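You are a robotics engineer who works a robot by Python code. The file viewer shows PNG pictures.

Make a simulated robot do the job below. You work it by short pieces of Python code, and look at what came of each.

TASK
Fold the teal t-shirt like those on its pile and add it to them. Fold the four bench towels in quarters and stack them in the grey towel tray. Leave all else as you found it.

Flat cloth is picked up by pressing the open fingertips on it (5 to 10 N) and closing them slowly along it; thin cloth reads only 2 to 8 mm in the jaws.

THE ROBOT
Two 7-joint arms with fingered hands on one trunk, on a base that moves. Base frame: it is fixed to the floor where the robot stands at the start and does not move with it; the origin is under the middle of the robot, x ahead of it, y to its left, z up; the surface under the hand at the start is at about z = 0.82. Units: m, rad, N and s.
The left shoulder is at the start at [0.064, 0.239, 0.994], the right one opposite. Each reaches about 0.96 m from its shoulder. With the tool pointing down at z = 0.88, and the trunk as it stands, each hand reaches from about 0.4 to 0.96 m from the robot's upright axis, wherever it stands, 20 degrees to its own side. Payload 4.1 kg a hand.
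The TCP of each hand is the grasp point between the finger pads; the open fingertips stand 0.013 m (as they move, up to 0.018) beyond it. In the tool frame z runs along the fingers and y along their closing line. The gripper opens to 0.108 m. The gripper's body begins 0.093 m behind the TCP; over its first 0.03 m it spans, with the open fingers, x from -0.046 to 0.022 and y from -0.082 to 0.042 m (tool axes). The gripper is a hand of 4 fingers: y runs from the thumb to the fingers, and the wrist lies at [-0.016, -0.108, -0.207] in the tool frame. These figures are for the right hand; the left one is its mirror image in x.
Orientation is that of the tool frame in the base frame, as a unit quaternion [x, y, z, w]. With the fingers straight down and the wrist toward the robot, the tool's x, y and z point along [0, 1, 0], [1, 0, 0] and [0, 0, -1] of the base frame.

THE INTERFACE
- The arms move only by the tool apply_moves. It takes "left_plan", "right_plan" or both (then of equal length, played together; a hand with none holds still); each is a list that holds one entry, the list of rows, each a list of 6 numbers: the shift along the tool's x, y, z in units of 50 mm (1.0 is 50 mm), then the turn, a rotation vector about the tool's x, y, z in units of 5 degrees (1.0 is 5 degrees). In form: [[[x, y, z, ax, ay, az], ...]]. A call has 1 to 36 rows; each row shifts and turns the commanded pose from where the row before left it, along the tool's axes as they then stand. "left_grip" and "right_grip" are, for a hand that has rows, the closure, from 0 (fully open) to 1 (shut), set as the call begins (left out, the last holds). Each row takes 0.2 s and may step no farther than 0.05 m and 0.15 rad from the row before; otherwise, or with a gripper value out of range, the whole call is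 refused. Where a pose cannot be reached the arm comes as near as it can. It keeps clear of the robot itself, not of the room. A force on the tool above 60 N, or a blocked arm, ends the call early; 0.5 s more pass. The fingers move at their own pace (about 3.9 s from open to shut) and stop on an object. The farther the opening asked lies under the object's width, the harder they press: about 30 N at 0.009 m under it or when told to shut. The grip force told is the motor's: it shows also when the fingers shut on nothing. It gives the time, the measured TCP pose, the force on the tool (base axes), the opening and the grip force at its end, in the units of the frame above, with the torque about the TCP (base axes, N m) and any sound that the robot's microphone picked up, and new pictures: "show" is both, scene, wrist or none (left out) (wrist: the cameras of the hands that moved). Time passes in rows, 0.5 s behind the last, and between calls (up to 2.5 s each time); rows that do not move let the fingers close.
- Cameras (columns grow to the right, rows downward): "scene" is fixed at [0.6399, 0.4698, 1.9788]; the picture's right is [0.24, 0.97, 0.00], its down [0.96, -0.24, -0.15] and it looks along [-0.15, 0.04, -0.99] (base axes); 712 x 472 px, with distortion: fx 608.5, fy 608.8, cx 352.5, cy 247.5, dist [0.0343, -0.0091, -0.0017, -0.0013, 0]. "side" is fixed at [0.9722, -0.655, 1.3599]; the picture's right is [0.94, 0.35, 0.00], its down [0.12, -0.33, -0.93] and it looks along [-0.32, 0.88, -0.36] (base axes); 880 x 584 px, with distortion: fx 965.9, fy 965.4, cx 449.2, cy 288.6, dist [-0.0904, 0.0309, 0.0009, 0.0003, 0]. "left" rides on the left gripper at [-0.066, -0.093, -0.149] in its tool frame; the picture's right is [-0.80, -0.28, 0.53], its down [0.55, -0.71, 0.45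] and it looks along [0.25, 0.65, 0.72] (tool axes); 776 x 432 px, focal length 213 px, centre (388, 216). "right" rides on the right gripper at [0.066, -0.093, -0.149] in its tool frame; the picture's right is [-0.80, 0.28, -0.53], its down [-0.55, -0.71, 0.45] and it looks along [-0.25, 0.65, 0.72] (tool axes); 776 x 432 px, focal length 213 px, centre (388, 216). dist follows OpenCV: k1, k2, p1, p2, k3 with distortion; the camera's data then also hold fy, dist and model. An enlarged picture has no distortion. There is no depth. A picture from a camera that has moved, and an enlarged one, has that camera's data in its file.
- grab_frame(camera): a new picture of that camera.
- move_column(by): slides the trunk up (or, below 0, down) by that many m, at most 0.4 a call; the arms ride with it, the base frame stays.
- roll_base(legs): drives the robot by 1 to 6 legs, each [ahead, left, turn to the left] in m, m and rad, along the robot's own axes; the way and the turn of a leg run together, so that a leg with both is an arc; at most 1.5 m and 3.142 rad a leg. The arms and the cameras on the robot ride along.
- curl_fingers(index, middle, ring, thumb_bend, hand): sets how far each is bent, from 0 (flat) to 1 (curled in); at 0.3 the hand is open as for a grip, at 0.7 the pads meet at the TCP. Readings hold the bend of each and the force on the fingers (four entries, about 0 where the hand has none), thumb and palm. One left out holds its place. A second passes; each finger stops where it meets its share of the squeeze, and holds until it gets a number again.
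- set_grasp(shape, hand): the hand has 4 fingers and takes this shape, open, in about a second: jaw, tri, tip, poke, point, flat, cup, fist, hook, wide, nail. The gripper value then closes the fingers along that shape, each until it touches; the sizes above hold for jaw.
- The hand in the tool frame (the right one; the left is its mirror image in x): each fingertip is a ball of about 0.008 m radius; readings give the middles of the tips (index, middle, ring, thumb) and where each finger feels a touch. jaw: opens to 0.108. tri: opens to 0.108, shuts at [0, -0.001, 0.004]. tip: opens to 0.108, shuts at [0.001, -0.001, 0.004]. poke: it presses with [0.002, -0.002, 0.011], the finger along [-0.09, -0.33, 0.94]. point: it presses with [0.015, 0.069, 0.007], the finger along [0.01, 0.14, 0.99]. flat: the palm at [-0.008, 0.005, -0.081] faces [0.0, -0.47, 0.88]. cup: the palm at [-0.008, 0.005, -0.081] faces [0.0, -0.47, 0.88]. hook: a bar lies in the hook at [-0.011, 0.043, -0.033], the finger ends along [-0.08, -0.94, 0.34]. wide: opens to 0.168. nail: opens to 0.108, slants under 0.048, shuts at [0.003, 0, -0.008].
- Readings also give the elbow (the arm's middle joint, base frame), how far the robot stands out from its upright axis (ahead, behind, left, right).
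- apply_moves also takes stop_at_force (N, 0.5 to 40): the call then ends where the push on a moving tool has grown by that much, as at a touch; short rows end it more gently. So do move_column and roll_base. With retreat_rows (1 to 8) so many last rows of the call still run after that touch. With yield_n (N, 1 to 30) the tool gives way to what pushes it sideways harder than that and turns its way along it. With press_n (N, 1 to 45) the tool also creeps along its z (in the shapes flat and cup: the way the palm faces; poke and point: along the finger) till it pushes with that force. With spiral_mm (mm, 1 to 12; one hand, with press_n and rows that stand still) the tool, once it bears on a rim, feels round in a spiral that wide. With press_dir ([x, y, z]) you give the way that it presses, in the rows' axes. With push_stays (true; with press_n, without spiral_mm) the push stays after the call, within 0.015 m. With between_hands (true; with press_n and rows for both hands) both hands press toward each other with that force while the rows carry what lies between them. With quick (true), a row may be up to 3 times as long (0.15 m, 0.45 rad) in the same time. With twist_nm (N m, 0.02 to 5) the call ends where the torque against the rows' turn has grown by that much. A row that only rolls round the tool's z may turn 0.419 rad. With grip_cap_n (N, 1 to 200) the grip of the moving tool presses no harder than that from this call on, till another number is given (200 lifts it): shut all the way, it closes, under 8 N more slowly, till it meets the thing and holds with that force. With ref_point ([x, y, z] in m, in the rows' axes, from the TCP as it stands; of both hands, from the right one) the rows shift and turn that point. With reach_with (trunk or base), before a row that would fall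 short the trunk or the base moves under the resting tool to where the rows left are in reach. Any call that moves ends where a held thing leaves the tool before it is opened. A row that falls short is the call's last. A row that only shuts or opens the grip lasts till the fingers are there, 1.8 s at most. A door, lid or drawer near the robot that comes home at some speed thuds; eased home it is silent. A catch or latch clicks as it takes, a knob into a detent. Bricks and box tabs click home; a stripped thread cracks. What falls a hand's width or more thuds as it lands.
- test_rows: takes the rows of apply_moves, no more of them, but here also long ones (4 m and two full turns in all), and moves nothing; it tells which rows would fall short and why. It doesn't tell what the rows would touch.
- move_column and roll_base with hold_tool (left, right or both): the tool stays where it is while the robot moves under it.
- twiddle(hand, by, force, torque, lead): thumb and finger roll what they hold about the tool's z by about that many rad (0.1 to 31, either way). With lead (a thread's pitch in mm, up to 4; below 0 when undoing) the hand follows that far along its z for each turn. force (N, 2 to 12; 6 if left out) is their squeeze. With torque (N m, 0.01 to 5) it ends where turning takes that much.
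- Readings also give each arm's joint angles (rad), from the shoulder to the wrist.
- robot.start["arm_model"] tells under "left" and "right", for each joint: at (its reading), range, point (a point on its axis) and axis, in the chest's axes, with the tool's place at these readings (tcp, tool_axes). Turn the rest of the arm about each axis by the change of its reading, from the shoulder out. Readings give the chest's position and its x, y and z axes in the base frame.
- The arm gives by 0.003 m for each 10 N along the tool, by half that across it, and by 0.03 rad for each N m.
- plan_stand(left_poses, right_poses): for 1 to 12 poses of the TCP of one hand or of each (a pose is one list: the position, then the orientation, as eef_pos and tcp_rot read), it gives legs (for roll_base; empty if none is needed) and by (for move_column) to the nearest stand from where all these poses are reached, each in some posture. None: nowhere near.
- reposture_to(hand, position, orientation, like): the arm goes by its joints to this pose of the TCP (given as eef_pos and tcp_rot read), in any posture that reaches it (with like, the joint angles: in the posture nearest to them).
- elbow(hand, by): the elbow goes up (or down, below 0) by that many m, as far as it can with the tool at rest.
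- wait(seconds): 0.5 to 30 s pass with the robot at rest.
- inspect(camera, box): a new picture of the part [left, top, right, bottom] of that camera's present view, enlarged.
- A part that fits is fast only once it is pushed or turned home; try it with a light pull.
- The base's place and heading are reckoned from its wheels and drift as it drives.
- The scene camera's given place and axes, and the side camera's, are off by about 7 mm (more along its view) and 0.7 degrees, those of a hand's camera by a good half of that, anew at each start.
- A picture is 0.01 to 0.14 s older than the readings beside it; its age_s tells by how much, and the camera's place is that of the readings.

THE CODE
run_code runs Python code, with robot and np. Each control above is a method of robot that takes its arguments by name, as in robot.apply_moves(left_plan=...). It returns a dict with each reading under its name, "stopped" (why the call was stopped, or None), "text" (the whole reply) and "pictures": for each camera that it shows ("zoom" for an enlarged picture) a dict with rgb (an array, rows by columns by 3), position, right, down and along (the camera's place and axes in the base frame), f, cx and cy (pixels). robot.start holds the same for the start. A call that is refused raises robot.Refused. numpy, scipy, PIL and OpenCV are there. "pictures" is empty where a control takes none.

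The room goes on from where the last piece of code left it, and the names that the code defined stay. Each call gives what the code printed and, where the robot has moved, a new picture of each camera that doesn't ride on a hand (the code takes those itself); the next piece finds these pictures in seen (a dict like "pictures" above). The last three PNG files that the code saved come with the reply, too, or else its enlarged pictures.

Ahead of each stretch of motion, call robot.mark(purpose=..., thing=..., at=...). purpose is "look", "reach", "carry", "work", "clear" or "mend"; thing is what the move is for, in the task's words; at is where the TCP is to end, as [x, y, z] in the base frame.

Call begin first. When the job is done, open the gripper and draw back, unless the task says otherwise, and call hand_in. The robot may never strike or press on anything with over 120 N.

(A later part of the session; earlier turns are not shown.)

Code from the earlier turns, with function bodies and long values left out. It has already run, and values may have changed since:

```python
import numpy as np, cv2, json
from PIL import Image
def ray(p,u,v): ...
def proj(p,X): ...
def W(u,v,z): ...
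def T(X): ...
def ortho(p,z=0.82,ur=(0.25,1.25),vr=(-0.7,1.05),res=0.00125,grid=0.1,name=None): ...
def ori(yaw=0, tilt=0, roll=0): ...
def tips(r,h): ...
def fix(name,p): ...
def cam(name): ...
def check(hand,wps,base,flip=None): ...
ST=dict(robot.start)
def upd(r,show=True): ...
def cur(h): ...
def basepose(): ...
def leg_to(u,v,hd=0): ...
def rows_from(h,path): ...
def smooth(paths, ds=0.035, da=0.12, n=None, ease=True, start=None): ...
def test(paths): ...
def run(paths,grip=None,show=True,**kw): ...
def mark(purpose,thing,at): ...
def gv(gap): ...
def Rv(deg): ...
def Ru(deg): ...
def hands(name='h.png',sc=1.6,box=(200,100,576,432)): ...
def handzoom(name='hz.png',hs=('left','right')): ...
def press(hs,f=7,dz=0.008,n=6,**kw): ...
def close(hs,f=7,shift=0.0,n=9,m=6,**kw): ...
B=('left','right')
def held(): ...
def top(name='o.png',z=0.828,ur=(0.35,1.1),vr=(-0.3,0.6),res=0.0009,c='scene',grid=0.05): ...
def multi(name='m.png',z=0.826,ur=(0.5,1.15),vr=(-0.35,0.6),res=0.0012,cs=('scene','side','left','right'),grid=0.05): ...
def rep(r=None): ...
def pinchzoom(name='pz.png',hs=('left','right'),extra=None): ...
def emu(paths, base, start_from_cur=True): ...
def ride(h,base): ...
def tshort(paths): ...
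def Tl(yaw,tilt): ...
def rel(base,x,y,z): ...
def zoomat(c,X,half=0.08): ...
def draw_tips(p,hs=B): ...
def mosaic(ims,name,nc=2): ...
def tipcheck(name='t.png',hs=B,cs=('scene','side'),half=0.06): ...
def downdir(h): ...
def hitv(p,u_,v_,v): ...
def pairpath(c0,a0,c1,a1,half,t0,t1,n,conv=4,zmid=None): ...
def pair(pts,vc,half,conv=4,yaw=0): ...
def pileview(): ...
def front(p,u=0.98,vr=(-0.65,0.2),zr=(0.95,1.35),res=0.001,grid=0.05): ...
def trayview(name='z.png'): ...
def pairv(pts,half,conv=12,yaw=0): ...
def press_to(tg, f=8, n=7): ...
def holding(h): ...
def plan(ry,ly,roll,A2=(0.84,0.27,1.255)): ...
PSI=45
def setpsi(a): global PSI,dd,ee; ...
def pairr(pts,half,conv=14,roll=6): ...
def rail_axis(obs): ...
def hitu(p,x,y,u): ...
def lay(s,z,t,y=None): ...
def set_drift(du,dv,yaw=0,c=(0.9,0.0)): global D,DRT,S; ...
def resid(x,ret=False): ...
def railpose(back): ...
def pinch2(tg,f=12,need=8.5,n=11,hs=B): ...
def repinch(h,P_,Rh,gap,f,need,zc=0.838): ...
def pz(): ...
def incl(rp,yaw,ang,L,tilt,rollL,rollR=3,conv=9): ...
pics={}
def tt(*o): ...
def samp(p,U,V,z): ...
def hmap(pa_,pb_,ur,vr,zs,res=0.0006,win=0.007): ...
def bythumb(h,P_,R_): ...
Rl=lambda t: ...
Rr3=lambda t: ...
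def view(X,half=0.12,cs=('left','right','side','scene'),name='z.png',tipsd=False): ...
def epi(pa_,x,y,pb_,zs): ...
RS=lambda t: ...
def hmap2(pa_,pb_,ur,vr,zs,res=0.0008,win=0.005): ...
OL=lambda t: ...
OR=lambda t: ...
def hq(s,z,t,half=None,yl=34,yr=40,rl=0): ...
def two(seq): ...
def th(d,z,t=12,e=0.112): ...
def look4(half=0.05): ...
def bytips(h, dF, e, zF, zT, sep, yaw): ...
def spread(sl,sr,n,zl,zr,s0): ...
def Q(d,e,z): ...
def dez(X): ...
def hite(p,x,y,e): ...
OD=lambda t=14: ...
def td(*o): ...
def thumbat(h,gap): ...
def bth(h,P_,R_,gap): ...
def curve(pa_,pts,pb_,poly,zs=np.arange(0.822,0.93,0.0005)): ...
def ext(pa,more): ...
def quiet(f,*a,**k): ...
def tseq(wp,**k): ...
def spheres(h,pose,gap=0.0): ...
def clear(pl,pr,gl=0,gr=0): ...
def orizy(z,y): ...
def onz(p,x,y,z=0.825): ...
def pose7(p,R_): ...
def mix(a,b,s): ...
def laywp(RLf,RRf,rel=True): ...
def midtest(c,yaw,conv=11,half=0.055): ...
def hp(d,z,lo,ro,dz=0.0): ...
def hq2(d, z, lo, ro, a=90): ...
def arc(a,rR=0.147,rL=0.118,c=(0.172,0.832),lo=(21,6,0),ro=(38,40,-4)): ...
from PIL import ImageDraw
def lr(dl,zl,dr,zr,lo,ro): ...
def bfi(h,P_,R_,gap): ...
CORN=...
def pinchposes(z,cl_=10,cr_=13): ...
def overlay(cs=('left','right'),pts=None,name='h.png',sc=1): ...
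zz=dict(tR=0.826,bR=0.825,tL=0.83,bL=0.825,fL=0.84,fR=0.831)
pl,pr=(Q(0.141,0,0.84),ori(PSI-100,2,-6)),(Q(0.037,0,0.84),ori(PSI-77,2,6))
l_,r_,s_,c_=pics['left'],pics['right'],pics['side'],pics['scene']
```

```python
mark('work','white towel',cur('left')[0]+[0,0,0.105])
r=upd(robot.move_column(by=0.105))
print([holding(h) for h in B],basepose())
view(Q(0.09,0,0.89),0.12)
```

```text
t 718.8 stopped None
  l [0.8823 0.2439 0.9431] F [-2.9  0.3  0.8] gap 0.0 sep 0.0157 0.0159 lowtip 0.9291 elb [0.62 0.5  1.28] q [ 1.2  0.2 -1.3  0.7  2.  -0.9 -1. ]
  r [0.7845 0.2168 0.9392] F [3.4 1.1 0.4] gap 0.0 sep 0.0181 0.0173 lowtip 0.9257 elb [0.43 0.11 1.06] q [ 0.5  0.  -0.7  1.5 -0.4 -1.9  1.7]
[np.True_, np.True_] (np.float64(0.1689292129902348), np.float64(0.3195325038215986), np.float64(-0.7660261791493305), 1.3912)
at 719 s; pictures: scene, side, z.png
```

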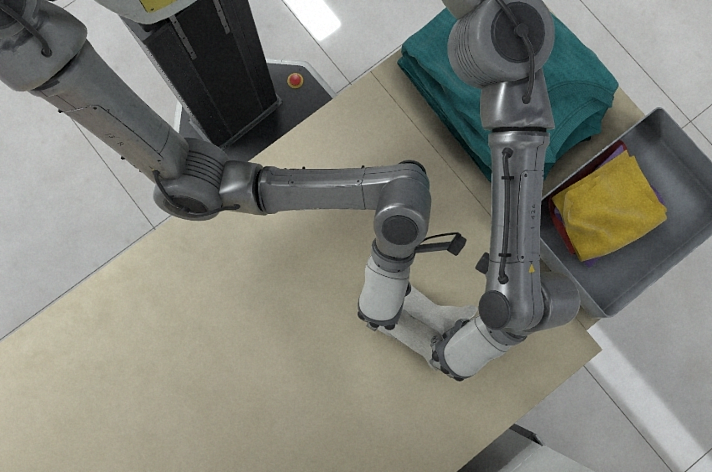

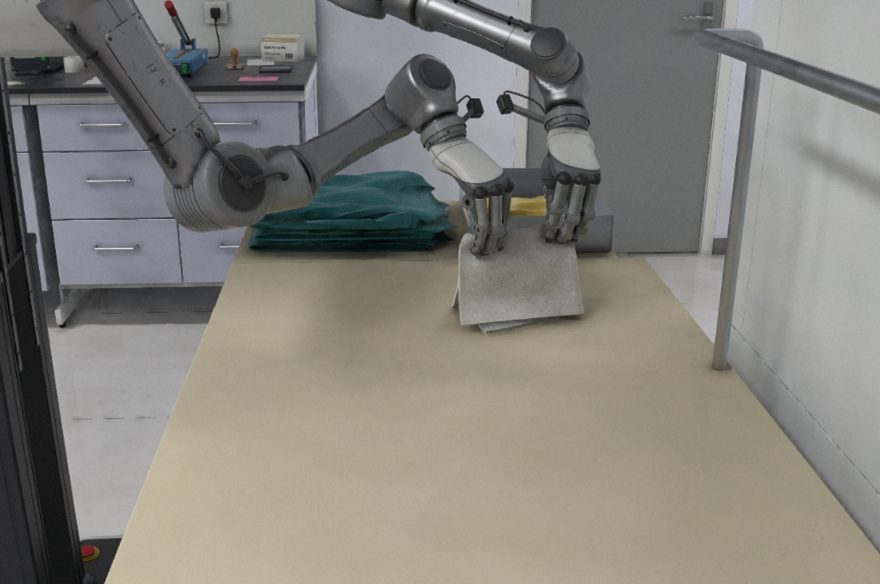

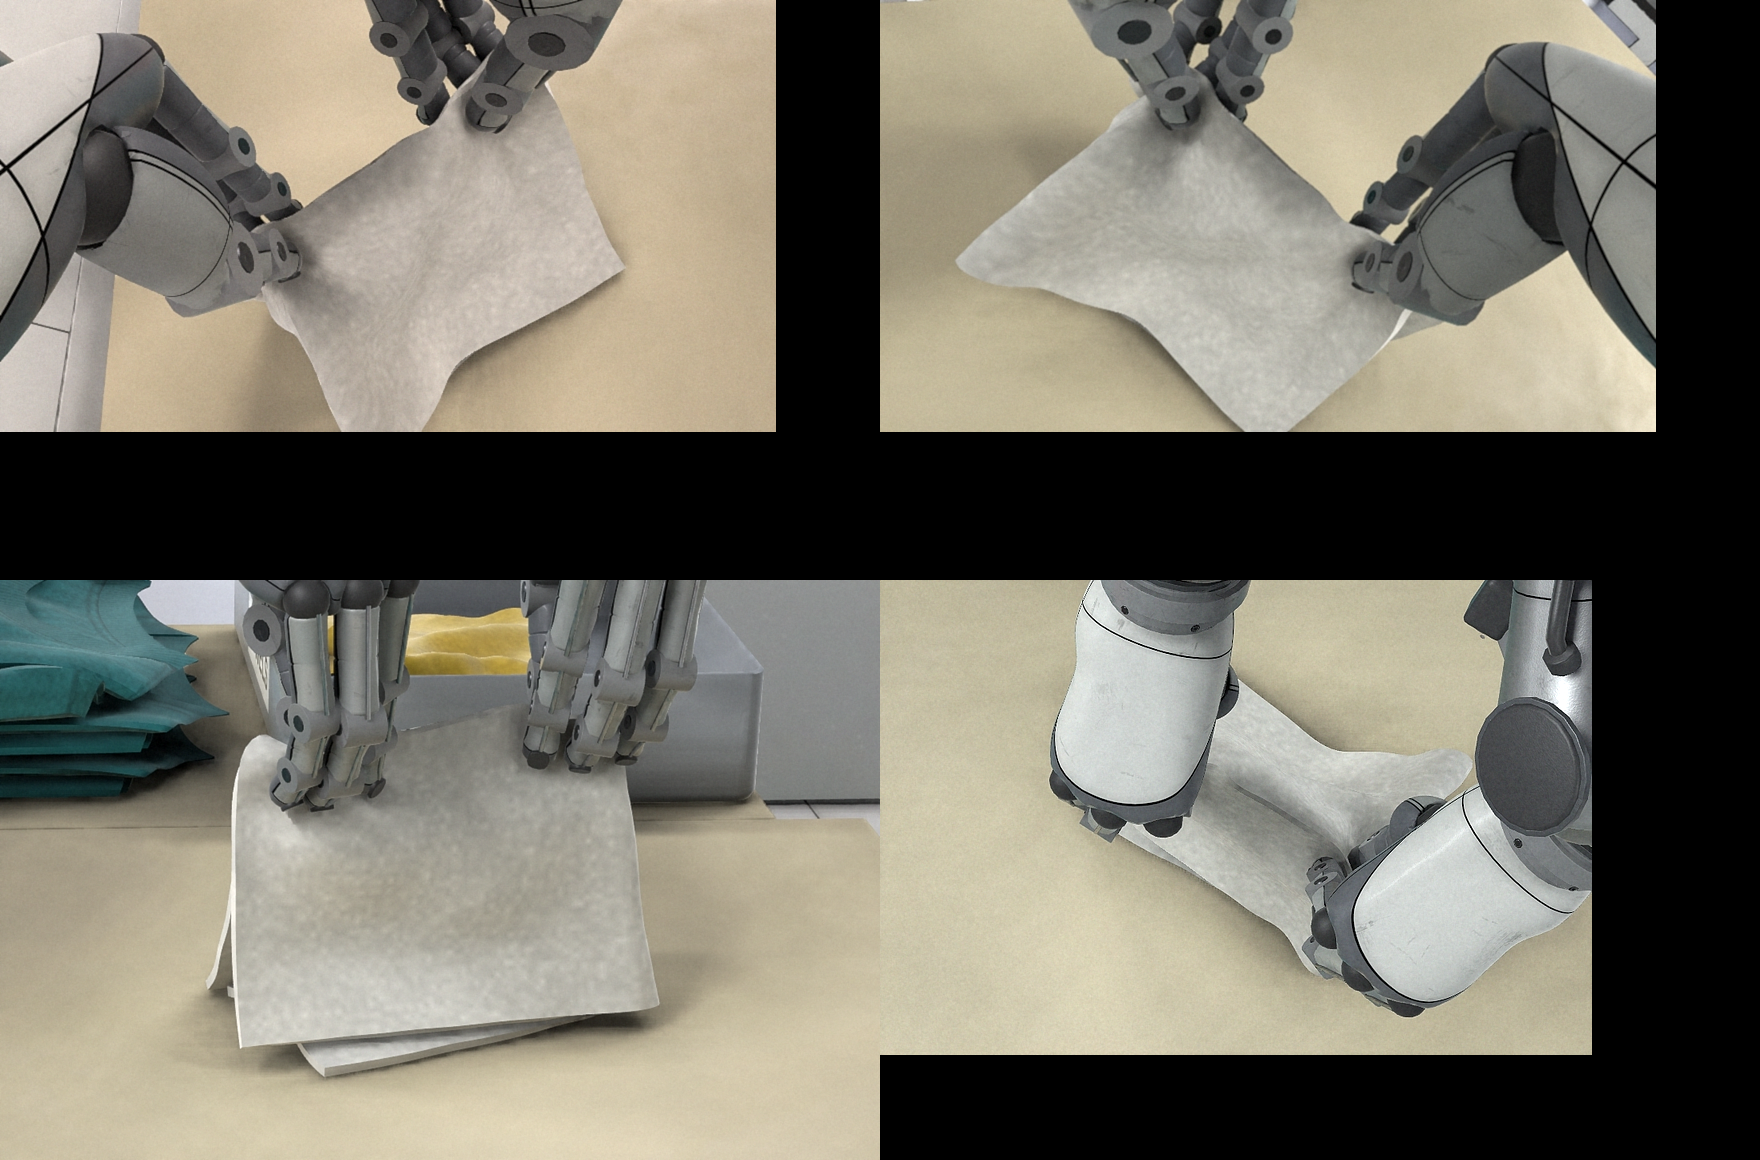

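```python
HALF=0.0503
pts=[(0.833,0.235,0.985,3,-72),(0.831,0.275,1.05,9,-48),(0.83,0.322,1.085,15,-19.8)]
wp=pairr(pts,HALF,11.5,6.5)
pa=smooth(wp,ds=0.03,da=0.1)
print(min(np.linalg.norm(a[0]-b[0]) for a,b in zip(pa['left'],pa['right'])),max(np.linalg.norm(a[0]-b[0]) for a,b in zip(pa['left'],pa['right'])))
# keep the hands' distance constant along the way
for i,(a,b) in enumerate(zip(pa['left'],pa['right'])):
    m=(a[0]+b[0])/2;h_=(a[0]-b[0]);h_=h_/np.linalg.norm(h_)*HALF;pa['left'][i]=(m+h_,a[1]);pa['right'][i]=(m-h_,b[1])
mark('carry','white towel',pa['left'][-1][0])
if tshort(pa):
    r=run(pa)
    view((0.83,0.322,1.03),0.11)
```

```text
0.09944582556499527 0.10129975992451683
13 every row is in reach
t 722.8 stopped None
  l [0.8461 0.3697 1.0867] F [-0.7 -1.1  2.4] gap 0.0 sep 0.0163 0.0157 lowtip 1.0728 elb [0.55 0.78 1.29] q [ 1.   0.9 -1.3  1.9  0.4 -0.7  1.2]
  r [0.8125 0.2744 1.0853] F [-0.1  1.9  0. ] gap 0.0 sep 0.0174 0.0166 lowtip 1.0713 elb [0.47 0.02 1.09] q [ 0.6  0.3 -0.8  1.9 -0.2 -1.6  1.1]
at 723 s; pictures: scene, side, z.png
```

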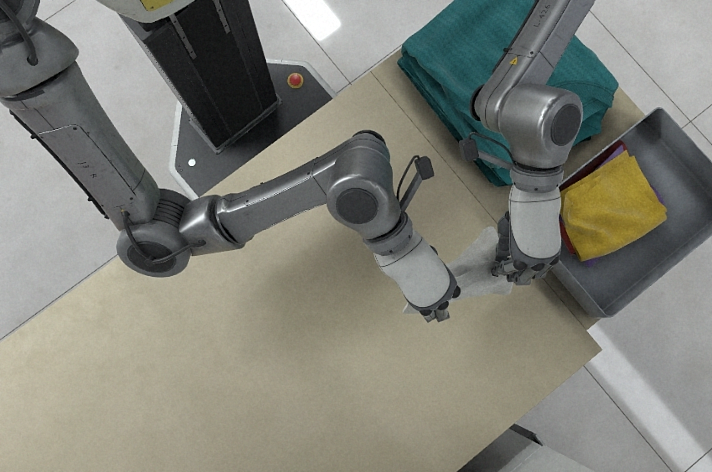

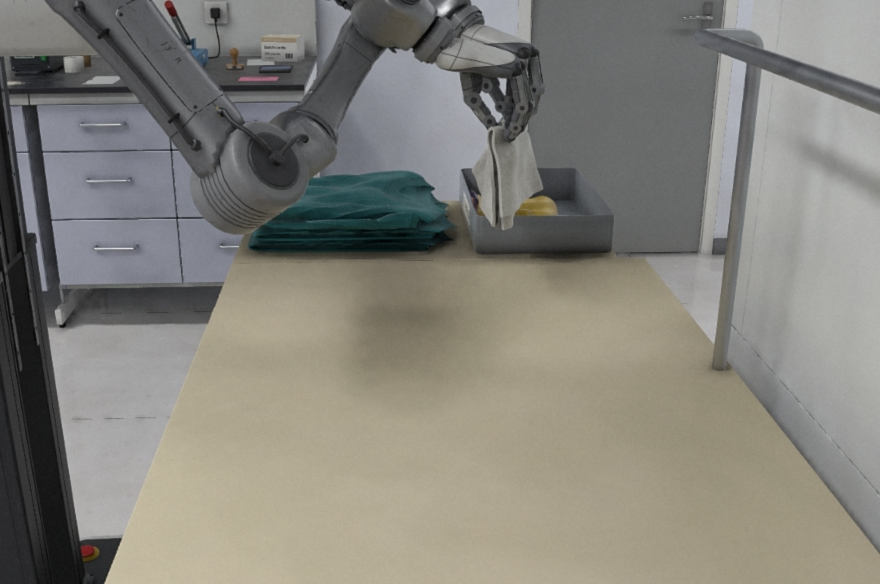

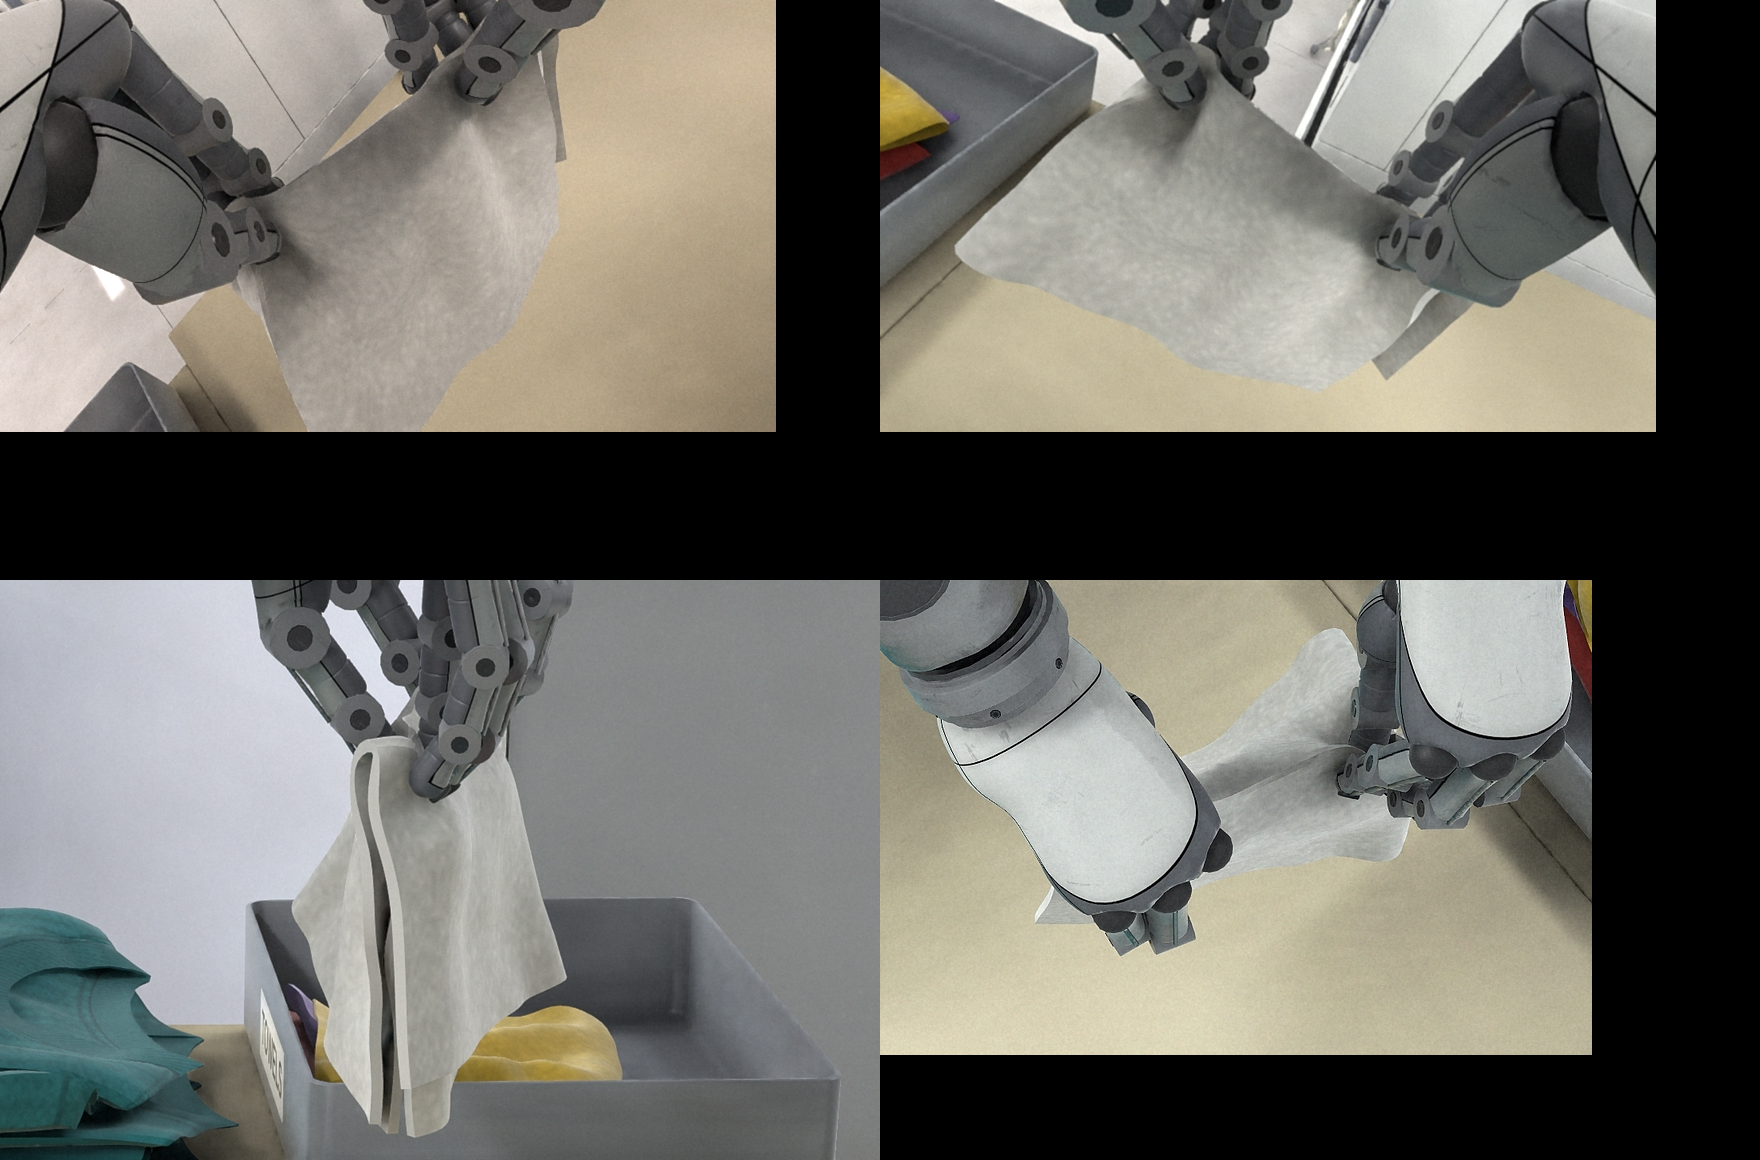

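```python
pc=zoomat('scene',W(0.92,0.66,0.87),0.17);ps_=zoomat('side',W(0.92,0.66,0.88),0.1);pr_=zoomat('right',W(0.92,0.64,0.87),0.15)
I=ortho(pc,z=0.87,ur=(0.75,1.12),vr=(0.45,0.9),res=0.0006,grid=0.05)
mosaic([Image.fromarray(pc['rgb']),Image.fromarray(ps_['rgb']),Image.fromarray(np.clip(pr_['rgb']*1.4,0,255).astype('uint8')),I],'z.png')
print(leg_to(0.275,0.46,18))
```

```text
[0.1264840929498225, 0.12354093805308736, 0.327528944341607]
at 723 s; pictures: z.png
```

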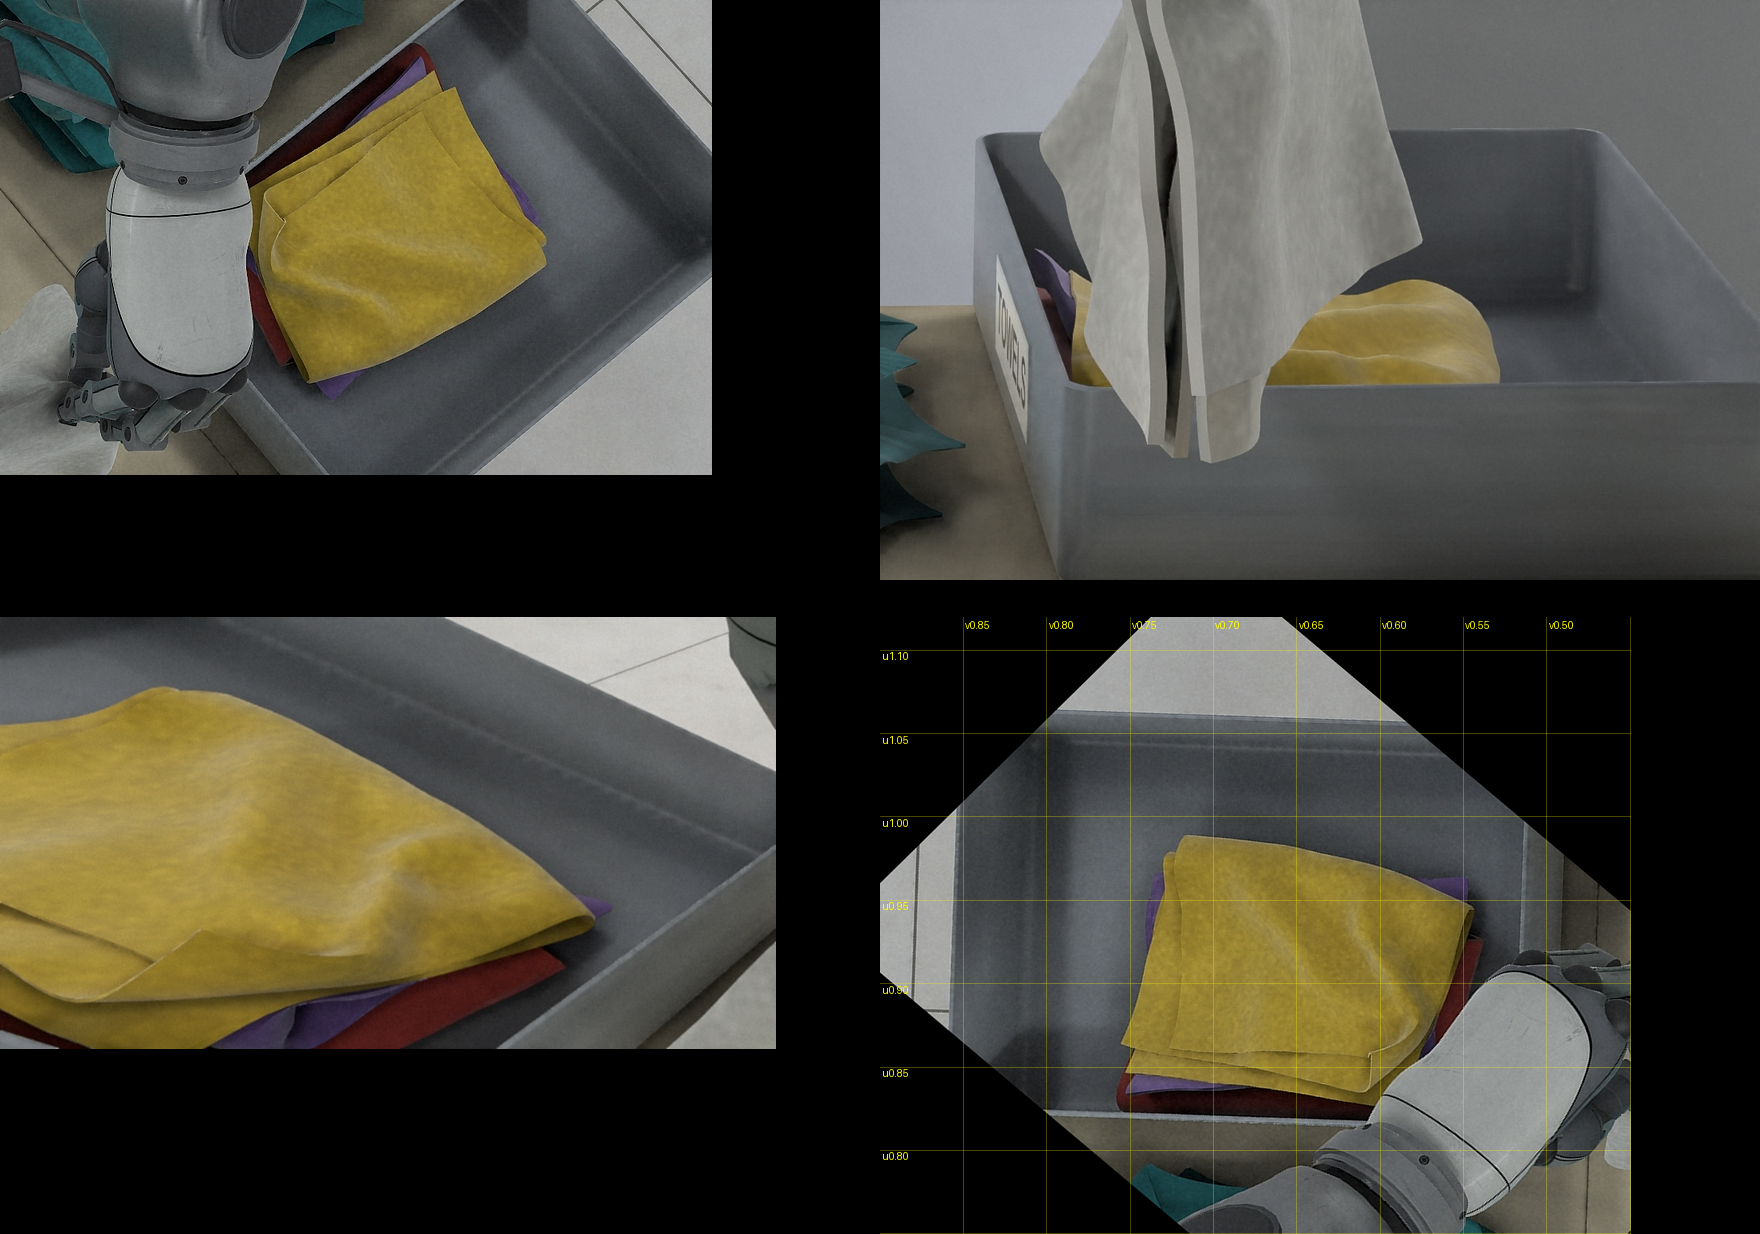

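```python
mark('carry','white towel',(0.90,0.675,1.085))
r=upd(robot.roll_base(legs=[leg_to(0.275,0.46,18)]))
print(basepose(),[holding(h) for h in B])
ps=multi(z=0.87,ur=(0.72,1.15),vr=(0.42,0.92),res=0.0008,cs=('scene','side','left','right'))
hands()
```

```text
t 725.4 stopped None
  l [0.8944 0.7312 1.0858] F [ 1.9 -1.7  2.5] gap 0.0 sep 0.0145 0.0139 lowtip 1.0721 elb [0.48 1.02 1.29] q [ 1.   0.9 -1.3  1.9  0.4 -0.7  1.2]
  r [0.894  0.6299 1.0852] F [-1.   3.6  0.1] gap 0.0 sep 0.0174 0.0166 lowtip 1.0712 elb [0.66 0.28 1.09] q [ 0.6  0.3 -0.8  1.9 -0.2 -1.6  1.1]
(np.float64(0.27032614388756204), np.float64(0.4600129736549624), np.float64(18.542651516759413), 1.392) [np.True_, np.True_]
at 727 s; pictures: scene, side, m.png, h.png
```

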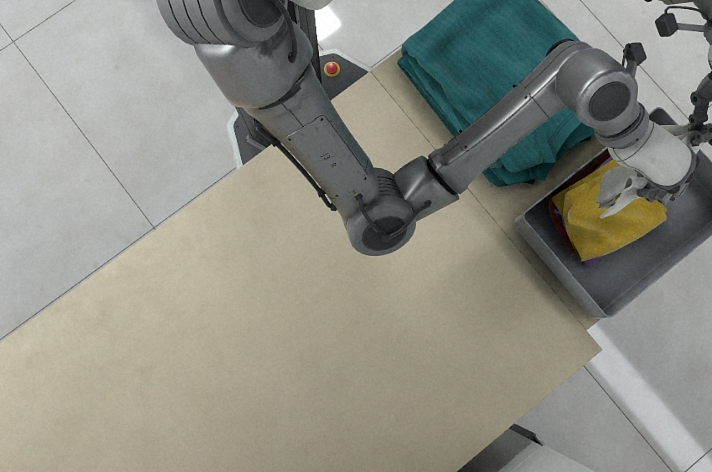

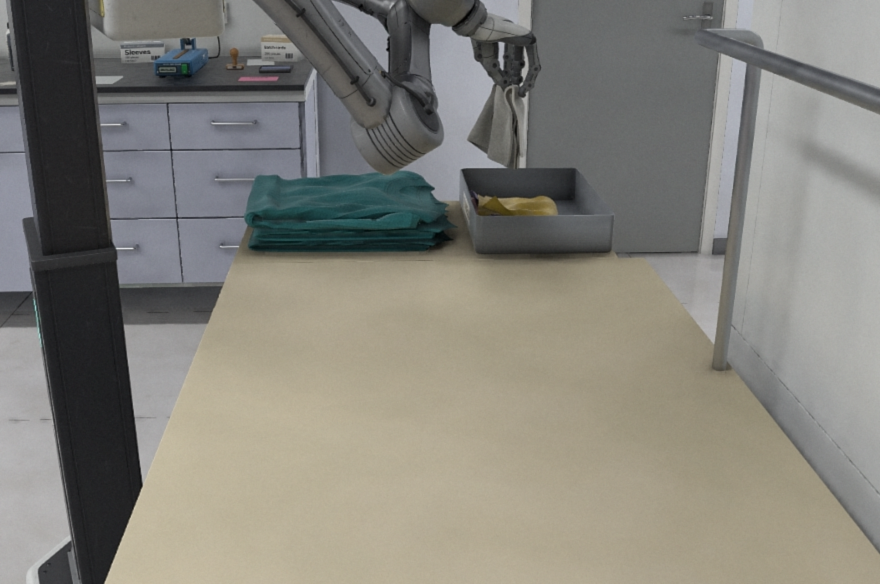

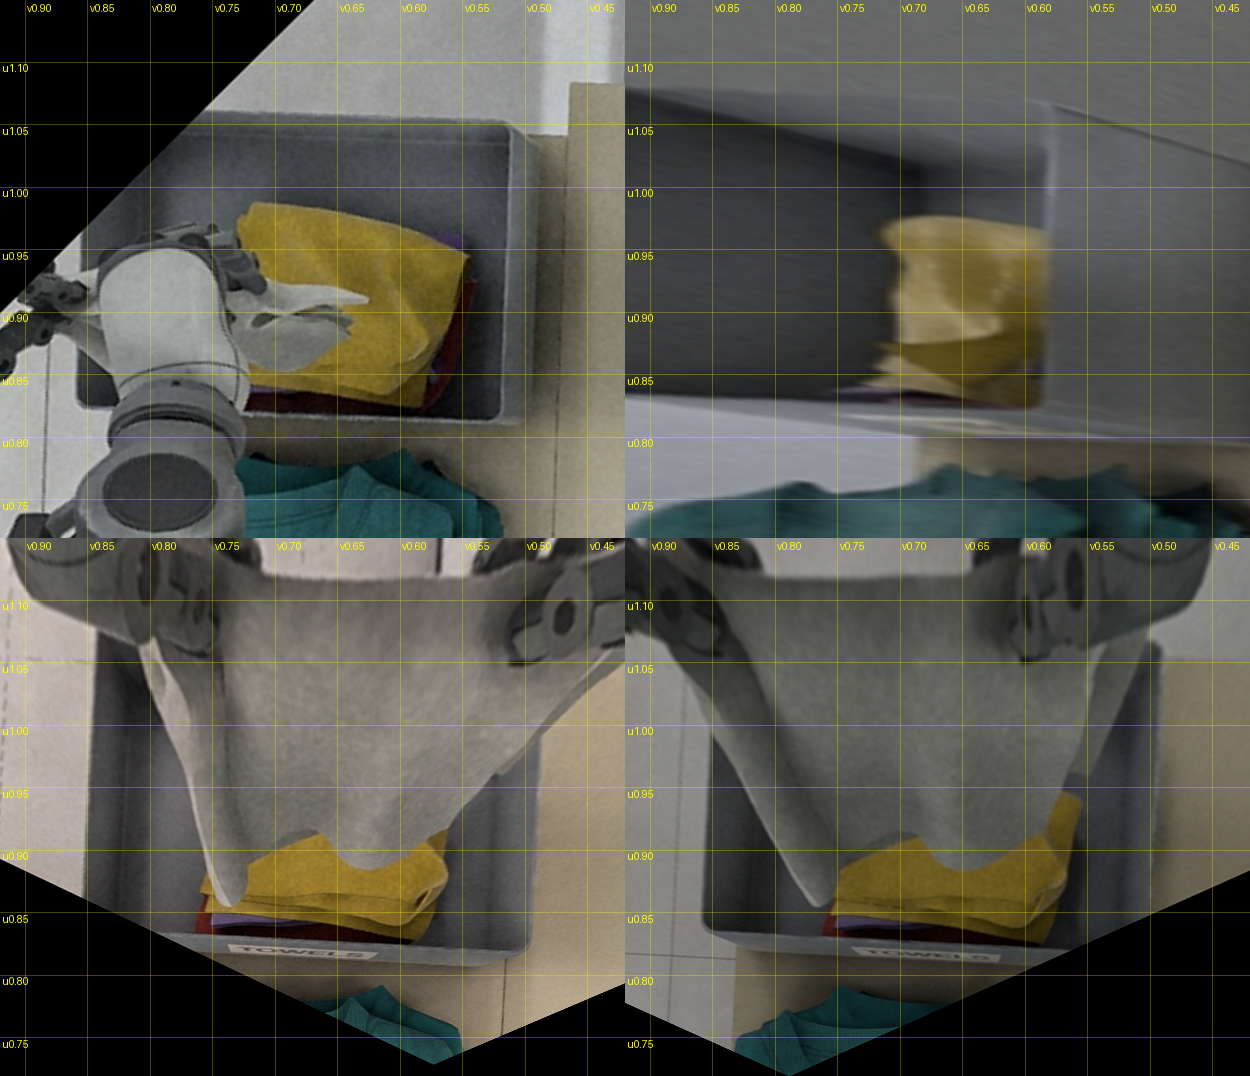

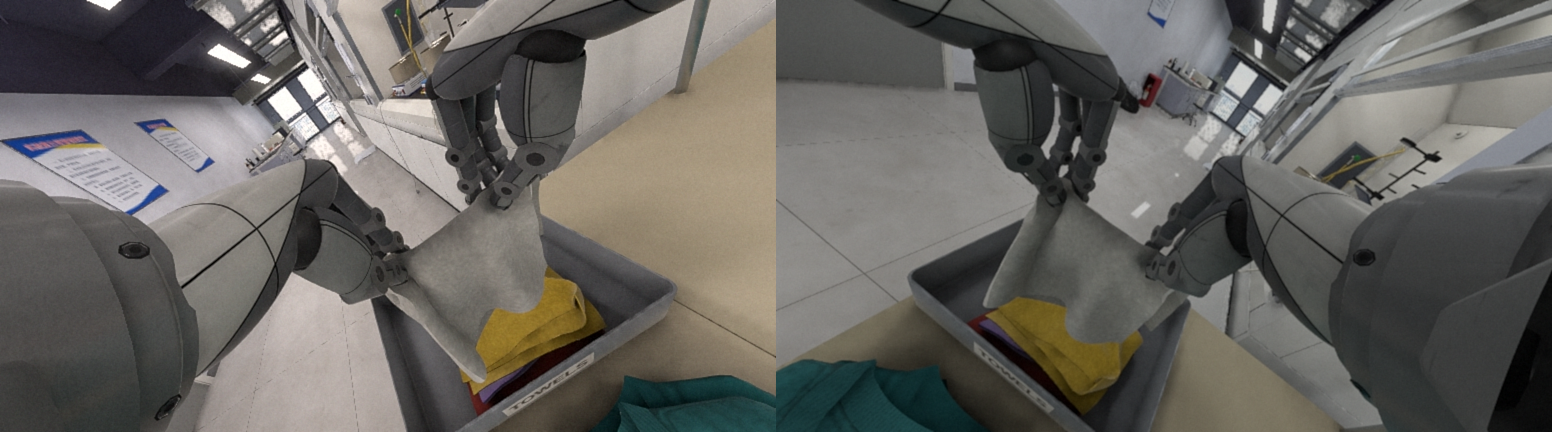

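```python
VC=0.66;YW=-5
def pp(pts): 
    pa=smooth(pairr([(u,VC-(u-0.905)*np.tan(np.radians(-YW)),z,t,y) for u,z,t,y in pts],HALF,11.5,6.5),ds=0.022,da=0.1)
    return pa
pa=pp([(0.975,1.06,23,-3),(1.025,1.025,29,YW),(1.034,0.993,30,YW)])
mark('carry','white towel',pa['left'][-1][0])
if tshort(pa):
    r=run(pa)
    view((1.0,0.66,0.92),0.13)
```

```text
11 every row is in reach
t 730.1 stopped None
  l [1.0389 0.6971 0.993 ] F [0.1 0.4 1.9] gap 0.0 sep 0.0147 0.0139 lowtip 0.9777 elb [0.54 0.89 1.18] q [ 0.9  0.4 -1.1  1.1  0.2 -0.2  1. ]
  r [1.0299 0.5976 0.9932] F [-0.7  0.6  1.4] gap 0.0 sep 0.0167 0.0162 lowtip 0.9762 elb [0.65 0.25 1.09] q [ 0.5  0.3 -0.8  1.4 -0.5 -1.   1.4]
at 730 s; pictures: scene, side, z.png
```

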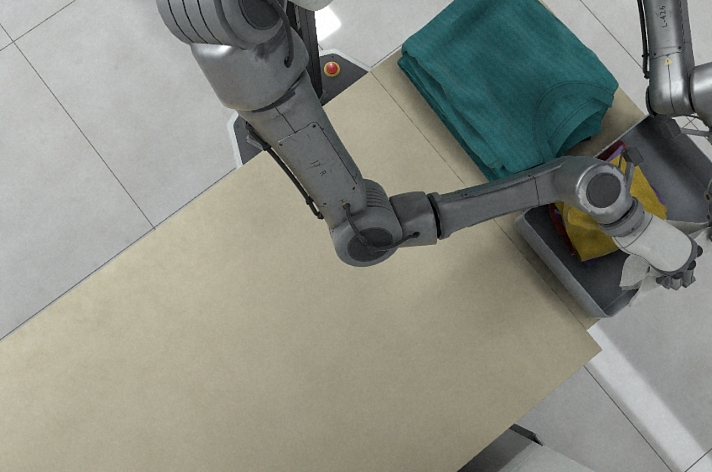

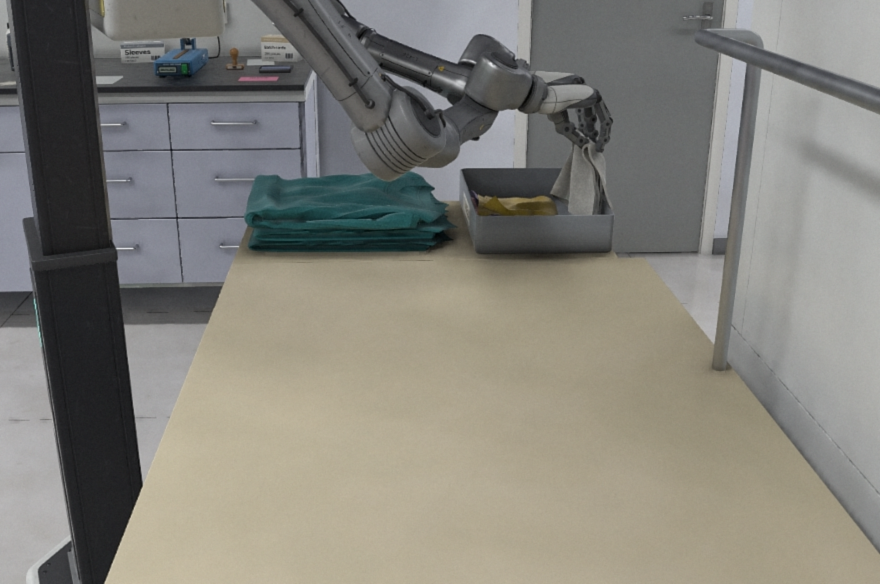

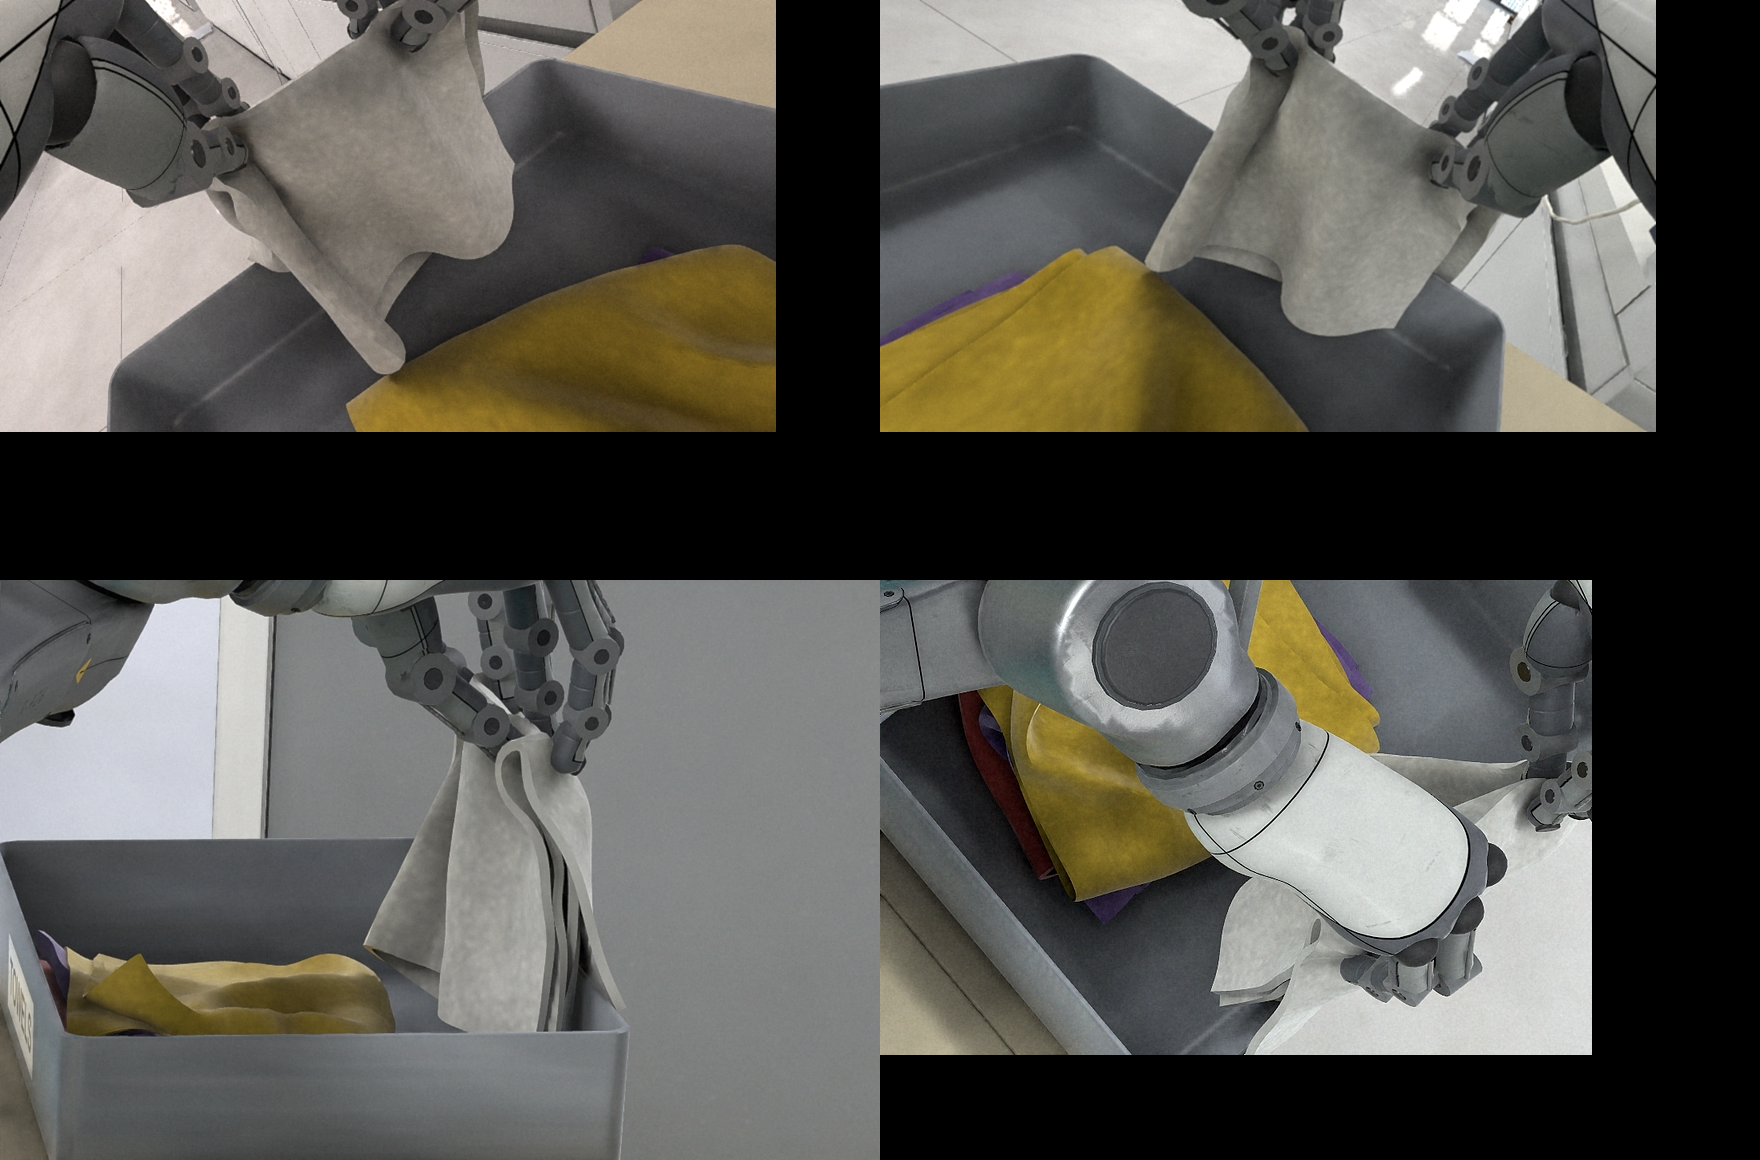

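```python
l_,r_,s_=pics['left'],pics['right'],pics['side']
print('white corner');tt((l_,390,374),(r_,1152-880,268))
print('white bulge');tt((l_,478,259),(r_,1310-880,333))
print('yellow far-left');tt((l_,347,405),(r_,1079-880,249))
tt((l_,385,374),(r_,1113-880,246))
def curveT(pa_,pts,pb_,poly,zs=np.arange(0.83,0.95,0.0005)):
    poly=np.array(poly,float)
    for x,y in pts:
        o=np.array(pa_['position']);rr=ray(pa_,x,y);best=None
        for z in zs:
            X=o+rr*(z-o[2])/rr[2];q=proj(pb_,X)[0]
            a=poly[:-1];b=poly[1:];t=np.clip(((q-a)*(b-a)).sum(1)/((b-a)**2).sum(1),0,1);dist=np.linalg.norm(a+t[:,None]*(b-a)-q,axis=1).min()
            if best is None or dist<best[0]: best=(dist,X)
        print((x,y),np.round(T(best[1]),3),round(best[0],1))
for x,y in [(347,405),(450,342),(550,293),(640,262),(740,245)]:
    o=np.array(l_['position']);rr=ray(l_,x,y);print([np.round(T(o+rr*(z-o[2])/rr[2]),3).tolist() for z in (0.86,0.875)])
hands()
```

```text
white corner
[0.988 0.697 0.867] [0.0009 0.0009]
white bulge
[1.037 0.605 0.803] [0.0003 0.0003]
yellow far-left
[0.973 0.718 0.889] [0.0055 0.0055]
[0.962 0.698 0.915] [0.0027 0.0027]
[[0.994, 0.722, 0.86], [0.986, 0.72, 0.875]]
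[[0.986, 0.665, 0.86], [0.979, 0.667, 0.875]]
[[0.975, 0.615, 0.86], [0.969, 0.621, 0.875]]
[[0.963, 0.579, 0.86], [0.957, 0.587, 0.875]]
[[0.948, 0.55, 0.86], [0.943, 0.56, 0.875]]
at 730 s; pictures: h.png
```

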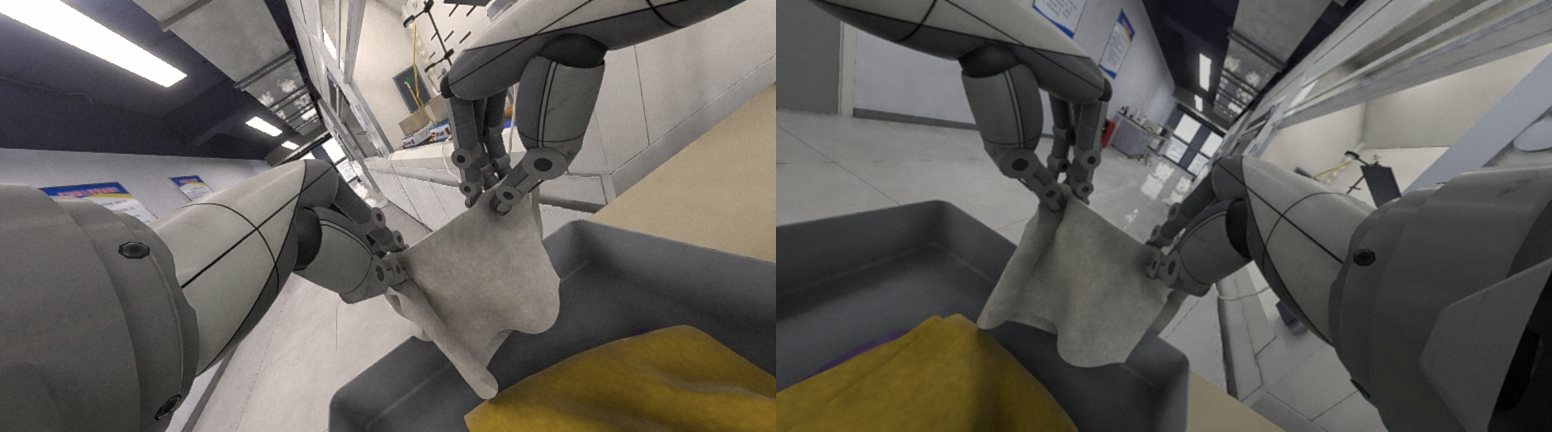

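```python
def pp(pts,conv=24,half=HALF,ds=0.022):
    return smooth(pairr([(u,VC-(u-0.905)*np.tan(np.radians(-YW)),z,t,y) for u,z,t,y in pts],half,conv,6.5),ds=ds,da=0.08)
pa=pp([(1.036,1.0,30,YW)],half=0.051)
mark('carry','white towel',pa['left'][-1][0])
if tshort(pa):
    r=run(pa,grip={'left':1.0,'right':1.0},grip_cap_n=6)
    print(ST['left_grip_force'],ST['right_grip_force'])
    view((1.01,0.66,0.93),0.12)
```

```text
5 every row is in reach
t 731.6 stopped None
  l [1.0406 0.6981 1.0008] F [-0.3 -2.5  2.4] gap 0.0 sep 0.0163 0.0150 lowtip 0.9830 elb [0.57 0.9  1.24] q [ 1.1  0.5 -1.5  1.   0.4  0.2  1. ]
  r [1.0304 0.5992 1.0005] F [-0.8  3.1 -1.5] gap 0.0 sep 0.0193 0.0191 lowtip 0.9817 elb [0.67 0.22 1.1 ] q [ 0.5  0.4 -0.8  1.5 -0.3 -0.8  1.3]
6.3 6.1
at 732 s; pictures: scene, side, z.png
```

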